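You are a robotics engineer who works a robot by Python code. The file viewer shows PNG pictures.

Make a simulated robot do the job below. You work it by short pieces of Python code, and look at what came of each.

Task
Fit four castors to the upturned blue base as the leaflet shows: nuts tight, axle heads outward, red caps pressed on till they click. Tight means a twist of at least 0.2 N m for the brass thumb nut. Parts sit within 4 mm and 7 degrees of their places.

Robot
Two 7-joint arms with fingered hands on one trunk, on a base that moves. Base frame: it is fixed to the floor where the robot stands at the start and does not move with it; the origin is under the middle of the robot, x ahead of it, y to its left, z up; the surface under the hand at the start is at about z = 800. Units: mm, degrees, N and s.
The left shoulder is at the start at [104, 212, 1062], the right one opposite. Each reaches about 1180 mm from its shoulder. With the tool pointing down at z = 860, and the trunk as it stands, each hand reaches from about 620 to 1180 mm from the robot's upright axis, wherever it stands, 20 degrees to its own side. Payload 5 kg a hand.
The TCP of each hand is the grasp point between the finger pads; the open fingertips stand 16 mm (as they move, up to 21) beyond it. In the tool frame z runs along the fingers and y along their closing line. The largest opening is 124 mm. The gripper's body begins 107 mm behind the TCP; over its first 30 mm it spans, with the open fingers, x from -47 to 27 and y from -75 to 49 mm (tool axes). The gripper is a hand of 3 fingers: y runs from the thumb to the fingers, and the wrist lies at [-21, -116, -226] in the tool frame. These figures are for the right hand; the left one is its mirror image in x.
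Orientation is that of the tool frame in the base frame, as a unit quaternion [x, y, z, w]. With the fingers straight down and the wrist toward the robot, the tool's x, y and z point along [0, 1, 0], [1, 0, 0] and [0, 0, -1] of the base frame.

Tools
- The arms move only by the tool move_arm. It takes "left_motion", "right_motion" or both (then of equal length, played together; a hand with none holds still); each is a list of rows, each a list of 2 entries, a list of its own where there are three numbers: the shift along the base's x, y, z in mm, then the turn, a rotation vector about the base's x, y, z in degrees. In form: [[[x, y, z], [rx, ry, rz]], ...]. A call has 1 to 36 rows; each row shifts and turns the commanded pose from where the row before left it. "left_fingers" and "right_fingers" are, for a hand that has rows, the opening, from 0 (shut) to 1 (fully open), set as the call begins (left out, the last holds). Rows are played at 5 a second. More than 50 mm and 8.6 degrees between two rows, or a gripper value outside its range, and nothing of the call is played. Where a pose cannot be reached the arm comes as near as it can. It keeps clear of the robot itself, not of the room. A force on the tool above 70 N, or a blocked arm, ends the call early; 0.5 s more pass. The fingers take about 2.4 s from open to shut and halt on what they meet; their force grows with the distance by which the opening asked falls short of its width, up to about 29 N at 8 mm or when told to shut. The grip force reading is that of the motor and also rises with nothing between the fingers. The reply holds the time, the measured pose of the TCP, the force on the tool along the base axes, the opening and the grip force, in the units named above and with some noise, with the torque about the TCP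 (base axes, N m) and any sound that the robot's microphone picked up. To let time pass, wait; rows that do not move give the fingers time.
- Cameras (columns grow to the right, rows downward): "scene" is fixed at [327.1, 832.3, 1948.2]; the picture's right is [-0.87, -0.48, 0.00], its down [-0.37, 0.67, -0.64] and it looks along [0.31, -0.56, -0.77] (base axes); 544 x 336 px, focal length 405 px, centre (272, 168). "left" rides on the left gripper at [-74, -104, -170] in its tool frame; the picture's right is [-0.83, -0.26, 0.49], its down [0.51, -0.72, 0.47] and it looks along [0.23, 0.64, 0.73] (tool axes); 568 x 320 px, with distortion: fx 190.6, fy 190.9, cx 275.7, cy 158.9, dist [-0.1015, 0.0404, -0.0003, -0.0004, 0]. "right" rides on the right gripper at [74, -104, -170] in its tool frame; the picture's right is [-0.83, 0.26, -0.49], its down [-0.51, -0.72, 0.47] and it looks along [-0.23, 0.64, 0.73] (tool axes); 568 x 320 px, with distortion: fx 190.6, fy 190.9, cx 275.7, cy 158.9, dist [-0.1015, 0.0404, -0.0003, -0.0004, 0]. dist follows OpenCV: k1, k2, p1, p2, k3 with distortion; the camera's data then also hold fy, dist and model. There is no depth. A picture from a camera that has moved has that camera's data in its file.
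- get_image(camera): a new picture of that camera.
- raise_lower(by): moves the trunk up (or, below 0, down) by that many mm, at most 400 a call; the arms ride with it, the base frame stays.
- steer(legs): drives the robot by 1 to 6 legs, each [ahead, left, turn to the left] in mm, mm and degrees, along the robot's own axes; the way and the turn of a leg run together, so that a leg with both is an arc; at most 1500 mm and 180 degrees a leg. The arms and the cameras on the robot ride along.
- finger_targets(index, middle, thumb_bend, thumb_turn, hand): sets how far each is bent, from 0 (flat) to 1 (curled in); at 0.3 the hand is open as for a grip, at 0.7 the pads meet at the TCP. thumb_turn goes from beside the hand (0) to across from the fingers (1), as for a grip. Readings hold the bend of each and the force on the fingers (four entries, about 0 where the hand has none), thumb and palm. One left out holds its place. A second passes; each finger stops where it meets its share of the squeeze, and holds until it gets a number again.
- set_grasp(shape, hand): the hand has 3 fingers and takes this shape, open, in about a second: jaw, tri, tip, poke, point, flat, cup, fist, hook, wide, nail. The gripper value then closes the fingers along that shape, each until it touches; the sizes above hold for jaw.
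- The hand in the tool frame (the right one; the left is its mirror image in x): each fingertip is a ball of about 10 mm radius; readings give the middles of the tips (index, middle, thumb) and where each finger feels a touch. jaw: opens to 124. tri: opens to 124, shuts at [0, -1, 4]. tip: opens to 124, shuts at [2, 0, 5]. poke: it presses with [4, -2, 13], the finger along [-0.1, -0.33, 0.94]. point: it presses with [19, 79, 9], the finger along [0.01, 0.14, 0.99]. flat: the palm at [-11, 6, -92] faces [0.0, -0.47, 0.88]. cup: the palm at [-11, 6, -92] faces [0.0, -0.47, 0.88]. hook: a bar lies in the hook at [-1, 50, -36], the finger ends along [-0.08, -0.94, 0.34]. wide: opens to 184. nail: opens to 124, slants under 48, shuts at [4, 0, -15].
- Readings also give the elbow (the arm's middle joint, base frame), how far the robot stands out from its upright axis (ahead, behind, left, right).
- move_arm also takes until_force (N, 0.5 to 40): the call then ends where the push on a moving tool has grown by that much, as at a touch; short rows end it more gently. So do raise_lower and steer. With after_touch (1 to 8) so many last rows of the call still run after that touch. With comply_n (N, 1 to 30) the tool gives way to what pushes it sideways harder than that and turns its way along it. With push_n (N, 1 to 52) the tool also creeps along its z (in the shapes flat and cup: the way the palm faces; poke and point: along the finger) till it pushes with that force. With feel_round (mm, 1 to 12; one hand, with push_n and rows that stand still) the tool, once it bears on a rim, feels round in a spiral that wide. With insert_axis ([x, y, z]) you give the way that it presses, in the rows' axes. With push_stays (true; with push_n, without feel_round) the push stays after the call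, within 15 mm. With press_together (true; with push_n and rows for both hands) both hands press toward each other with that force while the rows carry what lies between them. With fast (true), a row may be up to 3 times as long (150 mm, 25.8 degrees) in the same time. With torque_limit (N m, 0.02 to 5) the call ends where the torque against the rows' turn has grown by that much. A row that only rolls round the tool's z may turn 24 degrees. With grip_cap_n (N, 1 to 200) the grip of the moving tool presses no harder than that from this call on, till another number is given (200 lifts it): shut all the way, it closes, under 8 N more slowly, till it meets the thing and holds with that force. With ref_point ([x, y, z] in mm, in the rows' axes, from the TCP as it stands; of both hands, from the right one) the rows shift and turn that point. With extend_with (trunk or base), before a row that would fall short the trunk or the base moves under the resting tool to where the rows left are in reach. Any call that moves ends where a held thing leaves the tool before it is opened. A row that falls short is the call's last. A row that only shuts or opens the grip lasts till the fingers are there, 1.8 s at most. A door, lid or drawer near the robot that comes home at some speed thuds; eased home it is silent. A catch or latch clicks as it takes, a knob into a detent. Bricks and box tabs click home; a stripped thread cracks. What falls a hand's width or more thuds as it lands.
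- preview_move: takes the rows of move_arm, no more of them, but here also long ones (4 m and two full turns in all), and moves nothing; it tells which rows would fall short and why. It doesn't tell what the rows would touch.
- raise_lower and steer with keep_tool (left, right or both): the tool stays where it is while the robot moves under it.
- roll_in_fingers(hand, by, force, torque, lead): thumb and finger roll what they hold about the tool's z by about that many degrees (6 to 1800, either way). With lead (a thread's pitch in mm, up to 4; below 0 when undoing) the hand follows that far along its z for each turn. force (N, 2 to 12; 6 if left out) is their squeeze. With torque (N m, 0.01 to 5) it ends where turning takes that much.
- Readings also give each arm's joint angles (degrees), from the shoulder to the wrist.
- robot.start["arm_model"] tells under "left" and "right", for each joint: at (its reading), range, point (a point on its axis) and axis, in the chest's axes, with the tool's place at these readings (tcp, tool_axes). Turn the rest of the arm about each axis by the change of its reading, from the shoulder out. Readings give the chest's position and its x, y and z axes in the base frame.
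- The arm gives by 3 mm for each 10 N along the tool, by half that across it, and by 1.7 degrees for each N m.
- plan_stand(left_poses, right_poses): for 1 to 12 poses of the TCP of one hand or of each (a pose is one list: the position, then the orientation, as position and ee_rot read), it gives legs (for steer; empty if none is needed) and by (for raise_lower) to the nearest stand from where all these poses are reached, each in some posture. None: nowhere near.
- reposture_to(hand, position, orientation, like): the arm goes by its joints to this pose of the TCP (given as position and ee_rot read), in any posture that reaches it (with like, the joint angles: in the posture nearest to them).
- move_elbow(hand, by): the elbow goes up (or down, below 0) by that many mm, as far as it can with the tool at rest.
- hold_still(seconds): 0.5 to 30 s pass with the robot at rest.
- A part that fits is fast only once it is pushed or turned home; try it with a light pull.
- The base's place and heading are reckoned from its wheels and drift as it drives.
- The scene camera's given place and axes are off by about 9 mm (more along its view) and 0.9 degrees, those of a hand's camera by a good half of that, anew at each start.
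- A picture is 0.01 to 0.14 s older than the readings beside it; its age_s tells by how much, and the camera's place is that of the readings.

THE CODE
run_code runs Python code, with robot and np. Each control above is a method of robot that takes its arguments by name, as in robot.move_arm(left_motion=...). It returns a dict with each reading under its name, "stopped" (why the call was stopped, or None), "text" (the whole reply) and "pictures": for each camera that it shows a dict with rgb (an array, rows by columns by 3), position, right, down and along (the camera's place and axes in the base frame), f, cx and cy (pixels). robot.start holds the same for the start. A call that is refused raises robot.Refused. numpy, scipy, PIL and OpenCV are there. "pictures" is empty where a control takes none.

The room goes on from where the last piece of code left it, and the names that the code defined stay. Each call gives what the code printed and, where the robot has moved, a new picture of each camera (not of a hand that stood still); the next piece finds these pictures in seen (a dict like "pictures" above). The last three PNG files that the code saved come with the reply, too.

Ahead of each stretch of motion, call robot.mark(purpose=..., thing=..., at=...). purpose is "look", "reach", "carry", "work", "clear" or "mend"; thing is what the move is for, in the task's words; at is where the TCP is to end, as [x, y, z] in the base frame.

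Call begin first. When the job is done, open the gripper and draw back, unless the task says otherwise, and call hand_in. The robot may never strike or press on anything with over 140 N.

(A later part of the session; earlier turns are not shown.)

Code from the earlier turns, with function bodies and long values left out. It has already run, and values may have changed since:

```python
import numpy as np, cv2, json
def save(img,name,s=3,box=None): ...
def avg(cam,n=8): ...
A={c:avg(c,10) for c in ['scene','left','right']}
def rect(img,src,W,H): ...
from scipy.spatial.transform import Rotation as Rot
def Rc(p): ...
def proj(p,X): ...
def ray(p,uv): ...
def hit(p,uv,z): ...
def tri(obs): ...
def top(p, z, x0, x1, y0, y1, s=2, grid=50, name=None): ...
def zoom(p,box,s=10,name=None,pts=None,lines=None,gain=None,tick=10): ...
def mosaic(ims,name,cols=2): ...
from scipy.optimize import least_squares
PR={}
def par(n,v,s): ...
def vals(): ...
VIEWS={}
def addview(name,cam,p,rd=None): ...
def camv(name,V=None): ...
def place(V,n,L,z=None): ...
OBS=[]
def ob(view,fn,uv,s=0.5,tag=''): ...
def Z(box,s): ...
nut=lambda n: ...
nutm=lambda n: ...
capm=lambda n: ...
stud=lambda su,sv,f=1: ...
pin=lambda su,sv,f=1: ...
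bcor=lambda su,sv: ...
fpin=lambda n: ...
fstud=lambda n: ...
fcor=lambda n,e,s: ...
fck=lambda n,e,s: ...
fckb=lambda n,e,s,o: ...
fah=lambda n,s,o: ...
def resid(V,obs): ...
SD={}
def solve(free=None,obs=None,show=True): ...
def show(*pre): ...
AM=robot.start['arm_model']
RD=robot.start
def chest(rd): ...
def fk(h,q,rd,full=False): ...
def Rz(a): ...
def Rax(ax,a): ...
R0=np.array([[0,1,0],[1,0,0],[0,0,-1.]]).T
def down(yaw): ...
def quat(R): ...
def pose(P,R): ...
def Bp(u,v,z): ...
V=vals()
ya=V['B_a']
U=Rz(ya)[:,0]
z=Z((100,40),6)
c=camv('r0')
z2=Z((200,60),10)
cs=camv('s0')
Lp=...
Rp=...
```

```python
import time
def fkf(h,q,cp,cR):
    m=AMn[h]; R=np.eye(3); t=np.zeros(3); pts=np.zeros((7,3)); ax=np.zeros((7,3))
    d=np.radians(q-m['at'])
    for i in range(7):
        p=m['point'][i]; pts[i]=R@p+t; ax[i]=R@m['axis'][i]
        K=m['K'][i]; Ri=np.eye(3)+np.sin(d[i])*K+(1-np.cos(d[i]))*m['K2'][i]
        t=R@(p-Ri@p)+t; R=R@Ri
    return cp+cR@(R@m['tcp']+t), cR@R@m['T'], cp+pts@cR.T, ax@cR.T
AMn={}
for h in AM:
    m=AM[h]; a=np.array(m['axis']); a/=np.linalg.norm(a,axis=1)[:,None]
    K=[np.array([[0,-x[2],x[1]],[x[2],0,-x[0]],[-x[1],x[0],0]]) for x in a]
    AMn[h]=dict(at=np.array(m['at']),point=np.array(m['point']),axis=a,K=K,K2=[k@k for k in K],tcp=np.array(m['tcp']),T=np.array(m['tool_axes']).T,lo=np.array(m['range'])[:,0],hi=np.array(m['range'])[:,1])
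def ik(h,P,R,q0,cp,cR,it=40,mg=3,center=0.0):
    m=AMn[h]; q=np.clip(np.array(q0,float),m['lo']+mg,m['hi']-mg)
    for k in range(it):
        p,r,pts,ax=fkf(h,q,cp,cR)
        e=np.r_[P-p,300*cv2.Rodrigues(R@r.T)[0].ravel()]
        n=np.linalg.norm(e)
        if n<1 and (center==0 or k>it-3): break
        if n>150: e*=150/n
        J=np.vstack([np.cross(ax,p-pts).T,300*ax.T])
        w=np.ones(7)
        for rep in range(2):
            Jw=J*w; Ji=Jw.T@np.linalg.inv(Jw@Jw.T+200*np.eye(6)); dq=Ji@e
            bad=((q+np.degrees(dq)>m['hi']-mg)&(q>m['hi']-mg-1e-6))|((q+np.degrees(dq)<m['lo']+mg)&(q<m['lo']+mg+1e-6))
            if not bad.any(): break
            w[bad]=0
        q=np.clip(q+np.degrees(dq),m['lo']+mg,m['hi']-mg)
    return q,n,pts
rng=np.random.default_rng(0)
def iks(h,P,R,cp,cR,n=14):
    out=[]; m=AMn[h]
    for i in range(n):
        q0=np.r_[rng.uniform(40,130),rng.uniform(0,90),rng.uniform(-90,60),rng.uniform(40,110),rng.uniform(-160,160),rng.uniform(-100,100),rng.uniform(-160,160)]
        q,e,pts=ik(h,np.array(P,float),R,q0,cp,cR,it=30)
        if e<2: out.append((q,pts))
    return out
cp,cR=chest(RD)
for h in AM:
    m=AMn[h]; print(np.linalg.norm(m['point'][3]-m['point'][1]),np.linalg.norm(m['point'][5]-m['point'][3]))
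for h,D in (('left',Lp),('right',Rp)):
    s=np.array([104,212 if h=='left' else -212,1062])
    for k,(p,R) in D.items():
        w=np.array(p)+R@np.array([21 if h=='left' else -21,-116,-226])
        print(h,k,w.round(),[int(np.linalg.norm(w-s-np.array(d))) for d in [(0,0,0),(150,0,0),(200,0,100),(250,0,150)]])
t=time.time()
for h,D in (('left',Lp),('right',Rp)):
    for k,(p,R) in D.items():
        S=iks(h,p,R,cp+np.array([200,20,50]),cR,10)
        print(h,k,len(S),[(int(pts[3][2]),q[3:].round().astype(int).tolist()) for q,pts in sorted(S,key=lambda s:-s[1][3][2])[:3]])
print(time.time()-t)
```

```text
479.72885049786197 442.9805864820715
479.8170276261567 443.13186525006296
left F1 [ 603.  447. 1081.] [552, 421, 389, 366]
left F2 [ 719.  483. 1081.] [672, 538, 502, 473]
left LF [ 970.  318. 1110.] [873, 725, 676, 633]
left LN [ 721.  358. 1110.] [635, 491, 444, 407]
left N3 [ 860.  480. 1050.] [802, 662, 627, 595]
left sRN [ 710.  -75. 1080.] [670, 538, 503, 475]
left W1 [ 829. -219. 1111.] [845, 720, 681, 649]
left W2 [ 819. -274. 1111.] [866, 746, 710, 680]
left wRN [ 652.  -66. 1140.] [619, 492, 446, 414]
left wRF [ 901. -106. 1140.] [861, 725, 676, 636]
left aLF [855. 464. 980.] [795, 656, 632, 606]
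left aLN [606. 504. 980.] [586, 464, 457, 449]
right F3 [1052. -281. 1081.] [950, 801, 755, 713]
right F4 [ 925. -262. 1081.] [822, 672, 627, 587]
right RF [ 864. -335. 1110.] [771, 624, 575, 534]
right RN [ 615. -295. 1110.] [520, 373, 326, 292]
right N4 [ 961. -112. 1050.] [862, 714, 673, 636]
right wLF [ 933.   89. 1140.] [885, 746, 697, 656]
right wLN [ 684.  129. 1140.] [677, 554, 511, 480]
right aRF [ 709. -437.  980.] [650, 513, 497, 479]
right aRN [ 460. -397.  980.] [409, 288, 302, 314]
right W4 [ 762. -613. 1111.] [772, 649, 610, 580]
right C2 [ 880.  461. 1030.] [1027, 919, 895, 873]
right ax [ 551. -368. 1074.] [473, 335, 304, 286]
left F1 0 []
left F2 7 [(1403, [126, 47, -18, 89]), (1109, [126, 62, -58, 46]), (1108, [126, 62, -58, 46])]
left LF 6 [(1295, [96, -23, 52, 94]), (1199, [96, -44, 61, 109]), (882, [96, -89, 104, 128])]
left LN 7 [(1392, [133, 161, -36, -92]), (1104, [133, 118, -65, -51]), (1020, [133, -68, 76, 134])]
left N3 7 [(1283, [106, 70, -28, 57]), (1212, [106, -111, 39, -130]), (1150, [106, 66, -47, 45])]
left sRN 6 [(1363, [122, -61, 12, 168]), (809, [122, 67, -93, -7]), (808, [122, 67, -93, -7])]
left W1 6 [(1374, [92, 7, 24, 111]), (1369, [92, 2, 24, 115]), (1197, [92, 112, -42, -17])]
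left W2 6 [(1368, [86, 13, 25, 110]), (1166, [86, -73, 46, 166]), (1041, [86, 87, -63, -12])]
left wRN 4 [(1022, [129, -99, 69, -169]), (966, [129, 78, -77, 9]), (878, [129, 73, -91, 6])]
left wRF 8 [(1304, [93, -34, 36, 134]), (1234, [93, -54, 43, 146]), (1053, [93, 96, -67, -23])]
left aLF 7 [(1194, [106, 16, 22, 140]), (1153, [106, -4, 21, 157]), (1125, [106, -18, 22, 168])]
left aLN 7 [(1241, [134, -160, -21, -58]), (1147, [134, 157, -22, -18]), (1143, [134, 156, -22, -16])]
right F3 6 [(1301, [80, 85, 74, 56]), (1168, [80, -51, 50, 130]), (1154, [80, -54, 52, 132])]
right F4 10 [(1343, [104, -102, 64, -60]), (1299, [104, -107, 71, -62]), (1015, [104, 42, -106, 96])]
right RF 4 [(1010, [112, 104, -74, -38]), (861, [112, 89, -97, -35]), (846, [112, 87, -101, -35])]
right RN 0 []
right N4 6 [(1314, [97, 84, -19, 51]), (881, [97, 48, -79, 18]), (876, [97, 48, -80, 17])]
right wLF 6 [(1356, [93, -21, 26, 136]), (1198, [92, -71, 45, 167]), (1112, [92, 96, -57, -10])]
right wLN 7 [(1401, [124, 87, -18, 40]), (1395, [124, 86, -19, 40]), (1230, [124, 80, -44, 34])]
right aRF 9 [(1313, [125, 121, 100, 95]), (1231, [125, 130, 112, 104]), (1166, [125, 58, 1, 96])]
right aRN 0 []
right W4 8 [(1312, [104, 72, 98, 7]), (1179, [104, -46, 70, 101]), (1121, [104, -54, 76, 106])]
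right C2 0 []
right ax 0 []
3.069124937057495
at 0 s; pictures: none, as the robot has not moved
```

```python
from scipy.interpolate import PchipInterpolator
from scipy.spatial.transform import Slerp
r=robot.get_image(camera='left'); print(r.keys()); print(r['text'][:600])
ps=np.array([robot.get_image(camera='left')['pictures']['left']['position'] for i in range(5)]); print(ps)
cp2=cp+np.array([90,30,0])
tests={'left':{'F1':([720,430,851],down(2)),'F2':([836,466,851],down(2)),'LF':(Bp(126,215,70),down(ya-90)),'LN':(Bp(-126,215,70),down(ya-90)),'sRN':(Bp(-68,-215,45),down(ya-90)),'W2':([803,-385,885],down(ya-90)),'wRF':(Bp(126,-215,105),down(ya-90)),'wRN':(Bp(-126,-215,105),down(ya-90))},
'right':{'F4':([1004,-349,851],down(-58)),'RF':(Bp(126,-215,70),down(ya+90)),'F3':([1070,-164,851],down(71)),'RN':(Bp(-126,-215,70),down(ya+90)),'W4':([785,-495,885],down(ya+90)),'wLF':(Bp(126,215,105),down(ya+90)),'wLN':(Bp(-126,215,105),down(ya+90))}}
for h in tests:
    for k,(p,R) in tests[h].items():
        S=iks(h,p,R,cp2,cR,40); S=[s for s in S if 960<s[1][3][2]<1250]
        print(h,k,len(S))
        S.sort(key=lambda s:(s[0][5]>0,s[1][3][2]))
        for q,pts in S[::max(1,len(S)//4)]: print('    ',q.round(),pts[3].round())
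```

```text
dict_keys(['stopped', 'text', 'taken', 'pictures'])
taken
[[ 699.7  213.4 1222.5]
 [ 699.7  213.4 1222.5]
 [ 699.7  213.4 1222.5]
 [ 699.7  213.4 1222.5]
 [ 699.7  213.4 1222.5]]
left F1 24
     [ 57.  79. -12. 130.  61. -76.  44.] [261. 710. 980.]
     [ 81.  86. -39. 130.  63. -69.  48.] [ 255.  717. 1038.]
     [ 17.  98.  19. 130.  65. -59.  54.] [ 253.  714. 1120.]
     [  78.   86.  -37.  130. -117.   69. -132.] [ 255.  717. 1036.]
left F2 13
     [ 86.  72. -38. 111.  61. -74.  35.] [343. 689. 967.]
     [-44. 103.  83. 112.  68. -61.  42.] [ 334.  701. 1076.]
     [  93.   74.  -47.  112. -117.   72. -143.] [340. 694. 990.]
     [ -63.  103.  104.  112. -114.   65. -140.] [ 334.  701. 1044.]
     [ 133.   77.  -95.  112. -112.   61. -138.] [ 334.  701. 1072.]
left LF 16
     [112.  36. -57.  74. 105. -93. -62.] [589. 502. 974.]
     [ 149.   37. -122.   74.  150.  -68.  -81.] [ 576.  503. 1188.]
     [114.  37. -61.  74. -73.  91. 117.] [587. 507. 987.]
     [ 148.   37. -121.   74.  -31.   68.   99.] [ 576.  504. 1186.]
left LN 14
     [103.  64. -55. 117. 114. -81. -48.] [419. 658. 983.]
     [-10. 120.  43. 117. 140. -55. -68.] [ 403.  645. 1217.]
     [101.  63. -52. 117. -67.  82. 133.] [421. 656. 975.]
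     [125.  67. -81. 117. -59.  72. 128.] [ 411.  670. 1056.]
     [ 167.   62. -132.  117.  -43.   57.  114.] [ 403.  652. 1199.]
left sRN 5
     [118.  18. -78. 107.  92. -65. -12.] [656. 356. 994.]
     [120.  18. -80. 107.  93. -63. -13.] [ 657.  359. 1008.]
     [123.  19. -83. 107.  96. -60. -13.] [ 658.  362. 1032.]
     [ 139.   18. -100.  107.  109.  -44.  -17.] [ 652.  358. 1148.]
     [117.  18. -76. 107. -89.  67. 168.] [655. 353. 982.]
left W2 12
     [117. -13. -65.  61.  86. -76. -31.] [649. 106. 990.]
     [122. -11. -74.  61.  96. -70. -31.] [ 658.  120. 1028.]
     [ 114.  -14.  -60.   61. -100.   79.  149.] [642.  96. 970.]
     [126. -10. -80.  61. -78.  66. 148.] [ 660.  125. 1052.]
left wRF 10
     [113.   1. -56.  71.  86. -86. -36.] [664. 223. 963.]
     [124.   6. -74.  71. 103. -74. -37.] [ 674.  260. 1041.]
     [ 141.    7. -102.   71.  132.  -57.  -46.] [ 662.  265. 1169.]
     [126.   7. -77.  71. -74.  71. 143.] [ 674.  265. 1056.]
     [129.   7. -83.  71. -68.  68. 141.] [ 673.  268. 1081.]
left wRN 6
     [120.  18. -72. 115.  92. -70.  -4.] [ 658.  357. 1010.]
     [121.  18. -73. 115.  93. -69.  -4.] [ 658.  359. 1018.]
     [122.  19. -74. 115.  93. -68.  -4.] [ 658.  361. 1025.]
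     [126.  20. -78. 115.  96. -64.  -4.] [ 657.  369. 1056.]
     [143.  20. -96. 115. 108. -47.  -9.] [ 640.  374. 1182.]
     [ 148.   20. -101.  115.  -67.   42.  169.] [ 631.  370. 1215.]
right F4 8
     [ 112.   43.  -64.   84.   39. -103.   85.] [ 555. -487.  980.]
     [ 138.   45. -105.   84.   61.  -88.   98.] [ 551. -497. 1120.]
     [ 118.   45.  -74.   84. -135.  100.  -91.] [ 554. -496. 1013.]
     [ 139.   45. -106.   84. -118.   87.  -82.] [ 551. -496. 1124.]
right RF 9
     [111.  54. -61.  93. 107. -79. -45.] [ 494. -550.  992.]
     [115.  55. -66.  93. 109. -77. -46.] [ 492. -555. 1008.]
     [ 145.   56. -109.   93.  129.  -61.  -55.] [ 482. -558. 1139.]
     [ 139.   56. -102.   93.  -55.   63.  127.] [ 483. -561. 1115.]
     [ 162.   49. -136.   93.  -32.   52.  113.] [ 484. -525. 1230.]
right F3 13
     [ 114.  -13.   53.   50.  -18. -108.  -88.] [ 660. -103.  973.]
     [ 141.   28. -121.   50.  149.  -60.  -66.] [ 625. -377. 1143.]
     [115.  27. -55.  50. -88.  82. 127.] [ 628. -372.  985.]
     [ 133.   30. -100.   50.  -50.   66.  121.] [ 624. -393. 1094.]
     [148.  -8. 144.  50.  77.  76.  75.] [ 651. -137. 1201.]
right RN 13
     [110.  76. -65. 132. 109. -66. -27.] [ 343. -637. 1032.]
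     [ 152.   76. -110.  132.  115.  -56.  -31.] [ 334. -638. 1111.]
     [  1. 111.  36. 132. 124. -46. -39.] [ 330. -621. 1196.]
     [116.  76. -71. 132. -70.  64. 153.] [ 342. -638. 1044.]
     [  8. 115.  27. 132. -51.  42. 137.] [ 330. -609. 1232.]
right W4 19
     [ 89.  68. -30.  83. 109. -98. -66.] [ 370. -617.  962.]
     [108.  74. -58.  83. 118. -90. -70.] [ 353. -633. 1024.]
     [109.  74. -60.  83. -61.  89. 110.] [ 353. -633. 1027.]
     [ 166.   72. -135.   84.  -41.   76.   99.] [ 347. -628. 1151.]
     [ -3. 114.  27.  83. -32.  71.  93.] [ 353. -613. 1198.]
right wLF 8
     [114.   8. -56.  71.  81. -81. -25.] [ 664. -219.  969.]
     [118.  10. -63.  71.  88. -76. -24.] [ 667. -237.  999.]
     [120.  12. -68.  71.  91. -73. -24.] [ 668. -244. 1016.]
     [119.  11. -65.  71. -91.  75. 156.] [ 668. -240. 1005.]
right wLN 7
     [120.  18. -73. 110.  82. -70.  11.] [ 659. -295. 1016.]
     [121.  18. -73. 110.  82. -70.  11.] [ 659. -296. 1016.]
     [122.  18. -75. 110.  83. -68.  11.] [ 659. -299. 1030.]
     [135.  20. -88. 110.  91. -55.  12.] [ 652. -312. 1122.]
     [ 150.   19. -104.  110.  102.  -40.    9.] [ 628. -301. 1230.]
     [ 121.   18.  -73.  110.  -98.   70. -169.] [ 659. -296. 1019.]
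     [ 121.   18.  -73.  110.  -97.   69. -169.] [ 659. -296. 1020.]
at 0 s; pictures: none, as the robot has not moved
```

```python
LAST={'rd':robot.start}
def upd(r): LAST['rd']=r; return r
def cur(h,rd=None):
    rd=rd or LAST['rd']; return np.array(rd[h+'_position'],float),Rot.from_quat(rd[h+'_ee_rot']).as_matrix()
def brief(r,hs=('left','right')):
    print('t',r['time'],'stopped:',r['stopped'])
    for h in hs:
        print(' ',h,'P',r[h+'_position'],'F',r[h+'_ft_force'],'M',r[h+'_moment'],'w',r[h+'_gripper_width'],'grip',r[h+'_finger_force'],'ff',r[h+'_finger forces'],'\n     q',r[h+'_joint angles'],'elb',r[h+'_elbow'],'tips',r[h+'_fingertips'])
    known=('time','left_','right_','trunk','robot x','stands','chest','pictures','at ')
    for l in r['text'].split('\n'):
        if l and not l.startswith(known): print('  >>',l)
def path(P0,R0_,wps,vmax=40,wmax=7.5,n=None):
    # wps: list of (P,R); smooth path through them, eased at both ends
    Ps=[np.array(P0,float)]+[np.array(w[0],float) for w in wps]; Rs=[R0_]
    for w in wps: Rs.append(Rs[-1] if w[1] is None else w[1])
    d=[max(np.linalg.norm(Ps[i+1]-Ps[i])/vmax,np.degrees(Rot.from_matrix(Rs[i+1]@Rs[i].T).magnitude())/wmax,1e-3) for i in range(len(wps))]
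    s=np.r_[0,np.cumsum(d)]; fp=PchipInterpolator(s,np.array(Ps)); sl=Slerp(s,Rot.from_matrix(np.array(Rs)))
    N=n or int(np.ceil(s[-1]))+(2 if s[-1]>2 else 1)
    while True:
        w=np.ones(N)
        if N>=3: w[0]=.5; w[-1]=.4
        if N>=6: w[1]=.85; w[-2]=.75
        t=np.clip(np.r_[0,np.cumsum(w)]/w.sum()*s[-1],0,s[-1]); P=fp(t); R=sl(t)
        dP=np.diff(P,axis=0); dR=np.degrees((R[1:]*R[:-1].inv()).as_rotvec())
        if n or (np.linalg.norm(dP,axis=1).max()<49 and np.linalg.norm(dR,axis=1).max()<8.5): break
        N+=1
    return [[a.tolist(),b.tolist()] for a,b in zip(dP,dR)]
def plan(left=None,right=None,vmax=40,wmax=7.5):
    W={h:w for h,w in (('left',left),('right',right)) if w is not None}
    N=max(len(path(*cur(h),w,vmax,wmax)) for h,w in W.items())
    return {h+'_motion':path(*cur(h),w,vmax,wmax,n=N) for h,w in W.items()}
def go(left=None,right=None,vmax=40,wmax=7.5,check=True,still=0,**kw):
    M=plan(left,right,vmax,wmax); N=len(list(M.values())[0])
    if still: M={k:v+[[[0,0,0],[0,0,0]]]*still for k,v in M.items()}; N+=still
    for i in range(0,N,36):
        m={k:v[i:i+36] for k,v in M.items()}
        r=upd(robot.move_arm(**m,**kw))
        if r['stopped']: break
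    brief(r,[k[:-7] for k in M]); return r
def prev(left=None,right=None,**k):
    M=plan(left,right,**k); print(len(list(M.values())[0]),'rows;',robot.preview_move(**{a:b[:36] for a,b in M.items()})['text'])
def snap(name,cam,n=6):
    addview(name,cam,avg(cam,n),LAST['rd']); return camv(name)
S=iks('right',[1000,-345,980],down(-58),cp2,cR,60)
S=[s for s in S if s[0][5]<0 and s[0][0]>60 and s[0][2]<0 and 1020<s[1][3][2]<1150]
for q,pts in S: print(q.round(),pts[3].round())
qg=S[0][0]; q0=np.array(RD['right_joint angles'])
for t in np.linspace(0,1,11):
    p,R,pts,ax=fkf('right',q0+(qg-q0)*t,cp2,cR); print(p.round(),R[:,2].round(1),pts[5].round(),pts[3].round())
```

```text
[ 122.   42.  -63.   82.   42. -111.   80.] [ 572. -478. 1043.]
[ 123.   42.  -64.   82.   43. -110.   81.] [ 571. -479. 1046.]
[ 128.   44.  -74.   82.   49. -107.   84.] [ 564. -487. 1078.]
[ 130.   44.  -76.   82.   51. -106.   85.] [ 562. -489. 1084.]
[ 131.   44.  -78.   82.   52. -105.   85.] [ 561. -490. 1091.]
[141.  45. -94.  82.  62. -99.  90.] [ 549. -493. 1146.]
[ 121.   42.  -62.   82.   41. -111.   79.] [ 573. -476. 1038.]
[ 123.   42.  -64.   82.   43. -110.   81.] [ 571. -479. 1046.]
[ 120.   41.  -59.   82.   40. -112.   78.] [ 575. -472. 1030.]
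[ 123.   42.  -64.   82.   43. -110.   80.] [ 571. -479. 1046.]
[ 124.   43.  -66.   82.   45. -110.   81.] [ 569. -481. 1053.]
[ 122.   42.  -63.   82.   42. -111.   80.] [ 572. -478. 1043.]
[ 122.   42.  -63.   82.   42. -111.   80.] [ 572. -477. 1040.]
[ 122.   42.  -63.   82.   43. -111.   80.] [ 572. -478. 1043.]
[ 124.   42.  -66.   82.   44. -110.   81.] [ 570. -481. 1051.]
[ 125.   43.  -68.   82.   45. -109.   82.] [ 568. -483. 1057.]
[ 682. -349. 1050.] [-0.  0. -1.] [ 566. -370. 1276.] [ 342. -634.  999.]
[ 719. -229. 1097.] [-0.   0.6 -0.8] [ 606. -376. 1271.] [ 367. -624.  992.]
[ 743. -152. 1195.] [-0.1  1.  -0.3] [ 646. -377. 1264.] [ 392. -613.  987.]
[ 781. -143. 1309.] [-0.1  0.9  0.4] [ 686. -373. 1256.] [ 417. -600.  986.]
[ 849. -195. 1389.] [0.2 0.5 0.9] [ 725. -365. 1247.] [ 442. -586.  987.]
[ 938. -273. 1404.] [ 0.5 -0.1  0.9] [ 762. -353. 1239.] [ 467. -570.  990.]
[1023. -342. 1349.] [ 0.8 -0.5  0.4] [ 798. -338. 1230.] [ 490. -554.  996.]
[1078. -380. 1248.] [ 0.8 -0.6 -0.2] [ 833. -320. 1222.] [ 513. -536. 1005.]
[1090. -386. 1136.] [ 0.6 -0.5 -0.7] [ 864. -301. 1215.] [ 534. -518. 1015.]
[1061. -369. 1040.] [ 0.3 -0.2 -0.9] [ 894. -280. 1210.] [ 554. -498. 1028.]
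[1000. -345.  980.] [ 0.  0. -1.] [ 921. -258. 1205.] [ 572. -478. 1043.]
at 0 s; pictures: none, as the robot has not moved
```

```python
robot.mark(purpose='reach',thing='castor fork',at=[720,430,851])
r=upd(robot.steer(legs=[[90,30,0]])); brief(r); print(r['robot x, y, heading'],r['chest position'],r['chest axes'])
# pictures before the drive get a common planar offset
for k,s in (('od_x',4),('od_y',4),('od_a',0.4)): par(k,0,s)
_camv=camv
def camv(name,V=None):
    V=V or vals(); q=_camv(name,V)
    if name in ('l0','r0') or VIEWS[name]['cam']=='scene':
        R=Rz(V['od_a']); q['position']=R@q['position']+np.array([V['od_x'],V['od_y'],0])
        for k in ('right','down','along'): q[k]=R@q[k]
    return q
snap('l1','left'); snap('r1','right')
cp,cR=chest(r)
S=iks('left',[712,425,950],down(2),cp,cR,60)
S=[s for s in S if s[0][5]<0 and s[0][0]>50 and s[0][2]<0 and 1000<s[1][3][2]<1120]
for q,pts in S: print(q.round(),pts[3].round())
```

```text
t 1.7 stopped: None
  left P [891.1, 317.9, 1054.1] F [0.1, -0.2, 0.1] M [0.03, -0.03, 0.01] w 123.8 grip 0.1 ff [0.0, 0.0, 0.1, 0.1, 0.1, 0.0] 
     q [102.1, 34.0, -20.1, 103.0, 43.6, -115.2, 26.4] elb [572.3, 498.7, 919.4] tips [[-9.3, 70.8, 3.6], [15.5, 70.9, 5.1], [0.2, -72.2, 2.0]]
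  right P [681.4, -347.3, 1051.4] F [-0.1, 0.8, -0.4] M [0.04, -0.05, 0.02] w 123.6 grip 0.1 ff [0.0, 0.0, 0.0, 0.0, 0.0, 0.0] 
     q [92.2, 72.1, -16.1, 128.0, -102.1, 102.3, -138.0] elb [343.1, -632.1, 999.0] tips [[8.7, 71.2, 4.5], [-15.8, 72.3, 4.8], [-0.2, -72.3, 1.3]]
[89.7, 27.7, 0.0] [176.7, 28.1, 1074.4] [[0.7949, 0.0018, -0.6067], [-0.0021, 1.0, 0.0002], [0.6067, 0.0011, 0.7949]]
[ 85.  82. -28. 129.  72. -82.  44.] [ 276.  711. 1028.]
[118.  85. -64. 129.  74. -77.  46.] [ 263.  714. 1067.]
[ 84.  81. -27. 129.  72. -83.  44.] [ 276.  711. 1026.]
[130.  86. -76. 129.  74. -76.  46.] [ 261.  714. 1074.]
[117.  85. -63. 129.  74. -77.  46.] [ 264.  714. 1066.]
[ 78.  79. -19. 129.  71. -86.  43.] [ 284.  707. 1005.]
[119.  85. -65. 129.  74. -77.  46.] [ 263.  714. 1067.]
[ 97.  84. -42. 129.  73. -80.  45.] [ 269.  713. 1048.]
[100.  84. -45. 129.  73. -79.  45.] [ 268.  713. 1051.]
[ 167.   85. -115.  129.   75.  -73.   47.] [ 255.  714. 1095.]
[116.  85. -61. 129.  74. -78.  46.] [ 263.  714. 1065.]
[ 97.  84. -41. 129.  73. -80.  45.] [ 269.  713. 1047.]
at 2 s; pictures: scene, right, left
```

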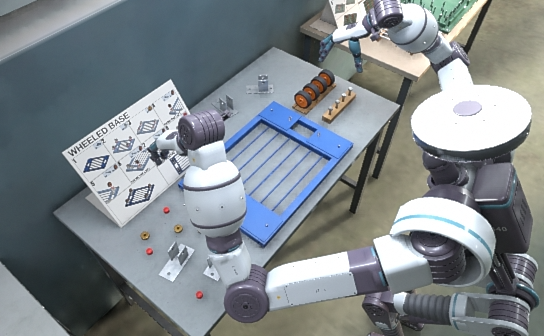

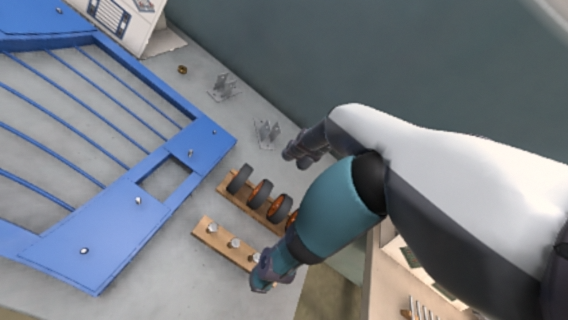

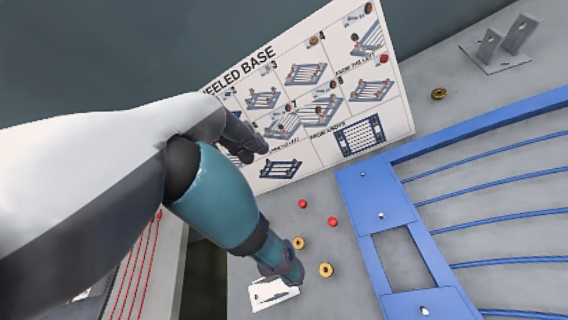

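```python
for a,b in (('l0','l1'),('r0','r1')):
    p,q=VIEWS[a]['p'],VIEWS[b]['p']
    print(q['position']-p['position'],np.degrees(Rot.from_matrix(Rc(q).T@Rc(p)).as_rotvec()))
for n in ('l0','l1','r0','r1'):
    w=VIEWS[n]; rd=w['rd'] or robot.start; h=w['cam']; P,R=cur(h,rd)
    print(n,R.T@(w['p']['position']-P), np.round(Rc(w['p'])@R,4).tolist())
    P2,R2=fk(h,rd[h+'_joint angles'],rd); print('   fk',R2.T@(w['p']['position']-P2))
print(LAST['rd']['pictures']['left']['position'],VIEWS['l1']['p']['position'],seen['left']['position'])
save(VIEWS['l1']['p']['rgb'],'b.png',7,(185,0,425,200))
```

```text
[89.  29.6  0.4] [-0.05  0.05  0.1 ]
[89.5 29.5 -1. ] [0.03 0.03 0.15]
l0 [ -72.92 -103.24 -168.86] [[-0.8304, -0.2621, 0.4917], [0.5073, -0.7206, 0.4726], [0.2305, 0.6419, 0.7313]]
   fk [ -73.73 -103.62 -170.04]
l1 [ -74.37 -102.85 -168.76] [[-0.8309, -0.2623, 0.4907], [0.5066, -0.7212, 0.4724], [0.23, 0.6411, 0.7321]]
   fk [ -73.28 -101.99 -168.71]
r0 [  73.56 -102.3  -172.2 ] [[-0.8298, 0.2616, -0.493], [-0.5077, -0.7208, 0.4719], [-0.2319, 0.6418, 0.7309]]
   fk [  74.02 -103.86 -172.47]
r1 [  72.04 -103.36 -170.54] [[-0.829, 0.2636, -0.4932], [-0.509, -0.7211, 0.4701], [-0.2317, 0.6407, 0.732]]
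   fk [  74.81 -102.54 -169.31]
Traceback (most recent call last):
  File "code12", line 9, in <module>
    print(LAST['rd']['pictures']['left']['position'],VIEWS['l1']['p']['position'],seen['left']['position'])
          ~~~~~~~~~~~~~~~~~~~~~~^^^^^^^^
KeyError: 'left'
at 2 s; pictures: none, as the robot has not moved
```

```python
for k in PR:
    if k.startswith('v') and '_t' in k: PR[k][2]=0.55
def addview(name,cam,p,rd=None):
    VIEWS[name]={'cam':cam,'p':p,'rd':rd}
    if cam!='scene':
        for i in range(3): par(f'v{name}_t{i}',0,0.55); par(f'v{name}_r{i}',0,0.05)
robot.mark(purpose='reach',thing='castor fork',at=[720,430,851])
r=upd(robot.reposture_to(hand='left',position=[716,428,950],orientation=quat(down(2.3)).tolist(),like=[97,84,-42,129,73,-80,45])); brief(r,['left'])
snap('l2','left')
robot.mark(purpose='reach',thing='castor fork',at=[1004,-349,851])
try:
    r=upd(robot.reposture_to(hand='right',position=[998,-345,965],orientation=quat(down(-57.5)).tolist(),like=[135,45,-84,82,56,-102,87])); brief(r,['right'])
    snap('r2','right')
except robot.Refused as e: print('refused',e)
```

```text
t 5.3 stopped: None
  left P [716.1, 428.3, 950.2] F [0.1, -0.4, -0.5] M [-0.02, 0.0, 0.0] w 123.8 grip 0.1 ff [0.0, 0.0, 0.0, 0.0, 0.0, 0.0] 
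     q [93.8, 83.3, -38.1, 128.2, 72.3, -80.4, 44.6] elb [273.2, 712.9, 1041.0] tips [[-9.3, 70.8, 3.6], [15.5, 70.9, 5.1], [0.2, -72.2, 2.0]]
t 11.8 stopped: None
  right P [997.8, -344.8, 964.6] F [0.3, -0.7, -0.5] M [0.02, 0.0, 0.01] w 123.6 grip 0.0 ff [0.1, 0.0, 0.1, 0.0, 0.0, 0.0] 
     q [130.6, 45.0, -79.7, 82.6, 52.7, -103.6, 86.4] elb [558.6, -494.3, 1092.0] tips [[8.7, 71.2, 4.5], [-15.8, 72.3, 4.8], [-0.2, -72.3, 1.3]]
at 12 s; pictures: scene, right, left
```

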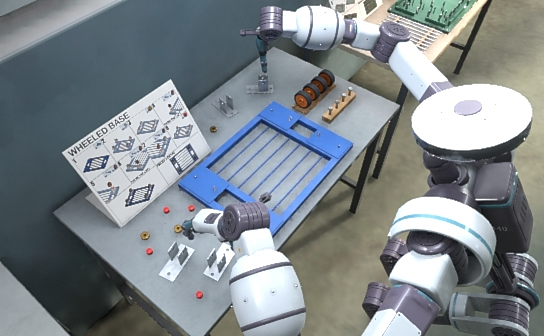

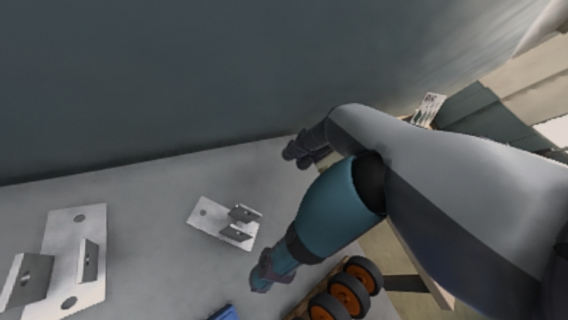

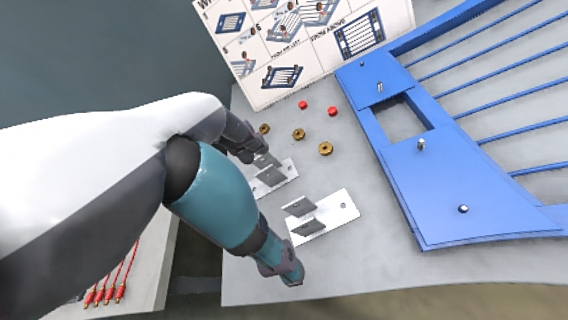

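```python
addview('s2','scene',avg('scene',8))
def circ(c,r,ax=2,n=24):
    t=np.linspace(0,2*np.pi,n+1); i,j=[(1,2),(0,2),(0,1)][ax]
    o=np.tile(np.array(c,float),(n+1,1)); o[:,i]+=r*np.cos(t); o[:,j]+=r*np.sin(t); return o
def rectL(x0,x1,y0,y1,z,n=8):
    C=np.array([[x0,y0,z],[x1,y0,z],[x1,y1,z],[x0,y1,z],[x0,y0,z]],float)
    return np.vstack([np.linspace(C[i],C[i+1],n) for i in range(4)])
def forkL(V):
    L=[rectL(-V['FE2'],V['FE1'],-V['FW'],V['FW'],V['FT']),circ([V['FP'],0,V['FT']],4.5),circ([-V['FS'],0,V['FT']],4.5)]
    for s in(-1,1):
        for y in (V['CO'],V['CO']-V['CT']):
            L.append(np.array([[-V['CW'],s*y,V['FT']],[-V['CW'],s*y,V['CH']],[V['CW'],s*y,V['CH']],[V['CW'],s*y,V['FT']],[-V['CW'],s*y,V['FT']]]))
        L.append(circ([0,s*V['CO'],V['AH']],4.5,1))
    return L
def baseL(V):
    zt=V['BH']+V['PT']; L=[rectL(-V['BU'],V['BU'],-V['BV'],V['BV'],V['BH'],30)]
    for a in(-1,1):
        for b in(-1,1):
            L+= [circ([a*V['SU'],b*V['SV'],zt+h],4) for h in (0,V['SH'])]+[circ([a*V['PU'],b*V['SV'],zt+h],4) for h in (0,V['PH'])]
    return L
def world(V,forks=('F1','F2','F3','F4')):
    L=[place(V,'B',l) for l in baseL(V)]
    for f in forks: L+=[place(V,f,l) for l in forkL(V)]
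    for n in ('N1','N2','N3','N4'): L.append(circ([V[n+'_x'],V[n+'_y'],V['zt']+V['NH']],14))
    for n in ('C1','C2','C3','C4'): L.append(circ([V[n+'_x'],V[n+'_y'],V['zt']+V['KH']],10))
    return L
def ov(view,box,s,name=None,L=None,**k):
    c=camv(view); L=world(vals()) if L is None else L
    return zoom(c,box,s,name,lines=[proj(c,l) for l in L],**k)
ov('l2',(240,90,370,255),8,'a.png',[])
ov('l2',(320,40,500,260),6,'b.png',[])
ov('r2',(0,180,280,320),6,'c.png',[]);
```

```text
at 12 s; pictures: a.png, b.png, c.png
```

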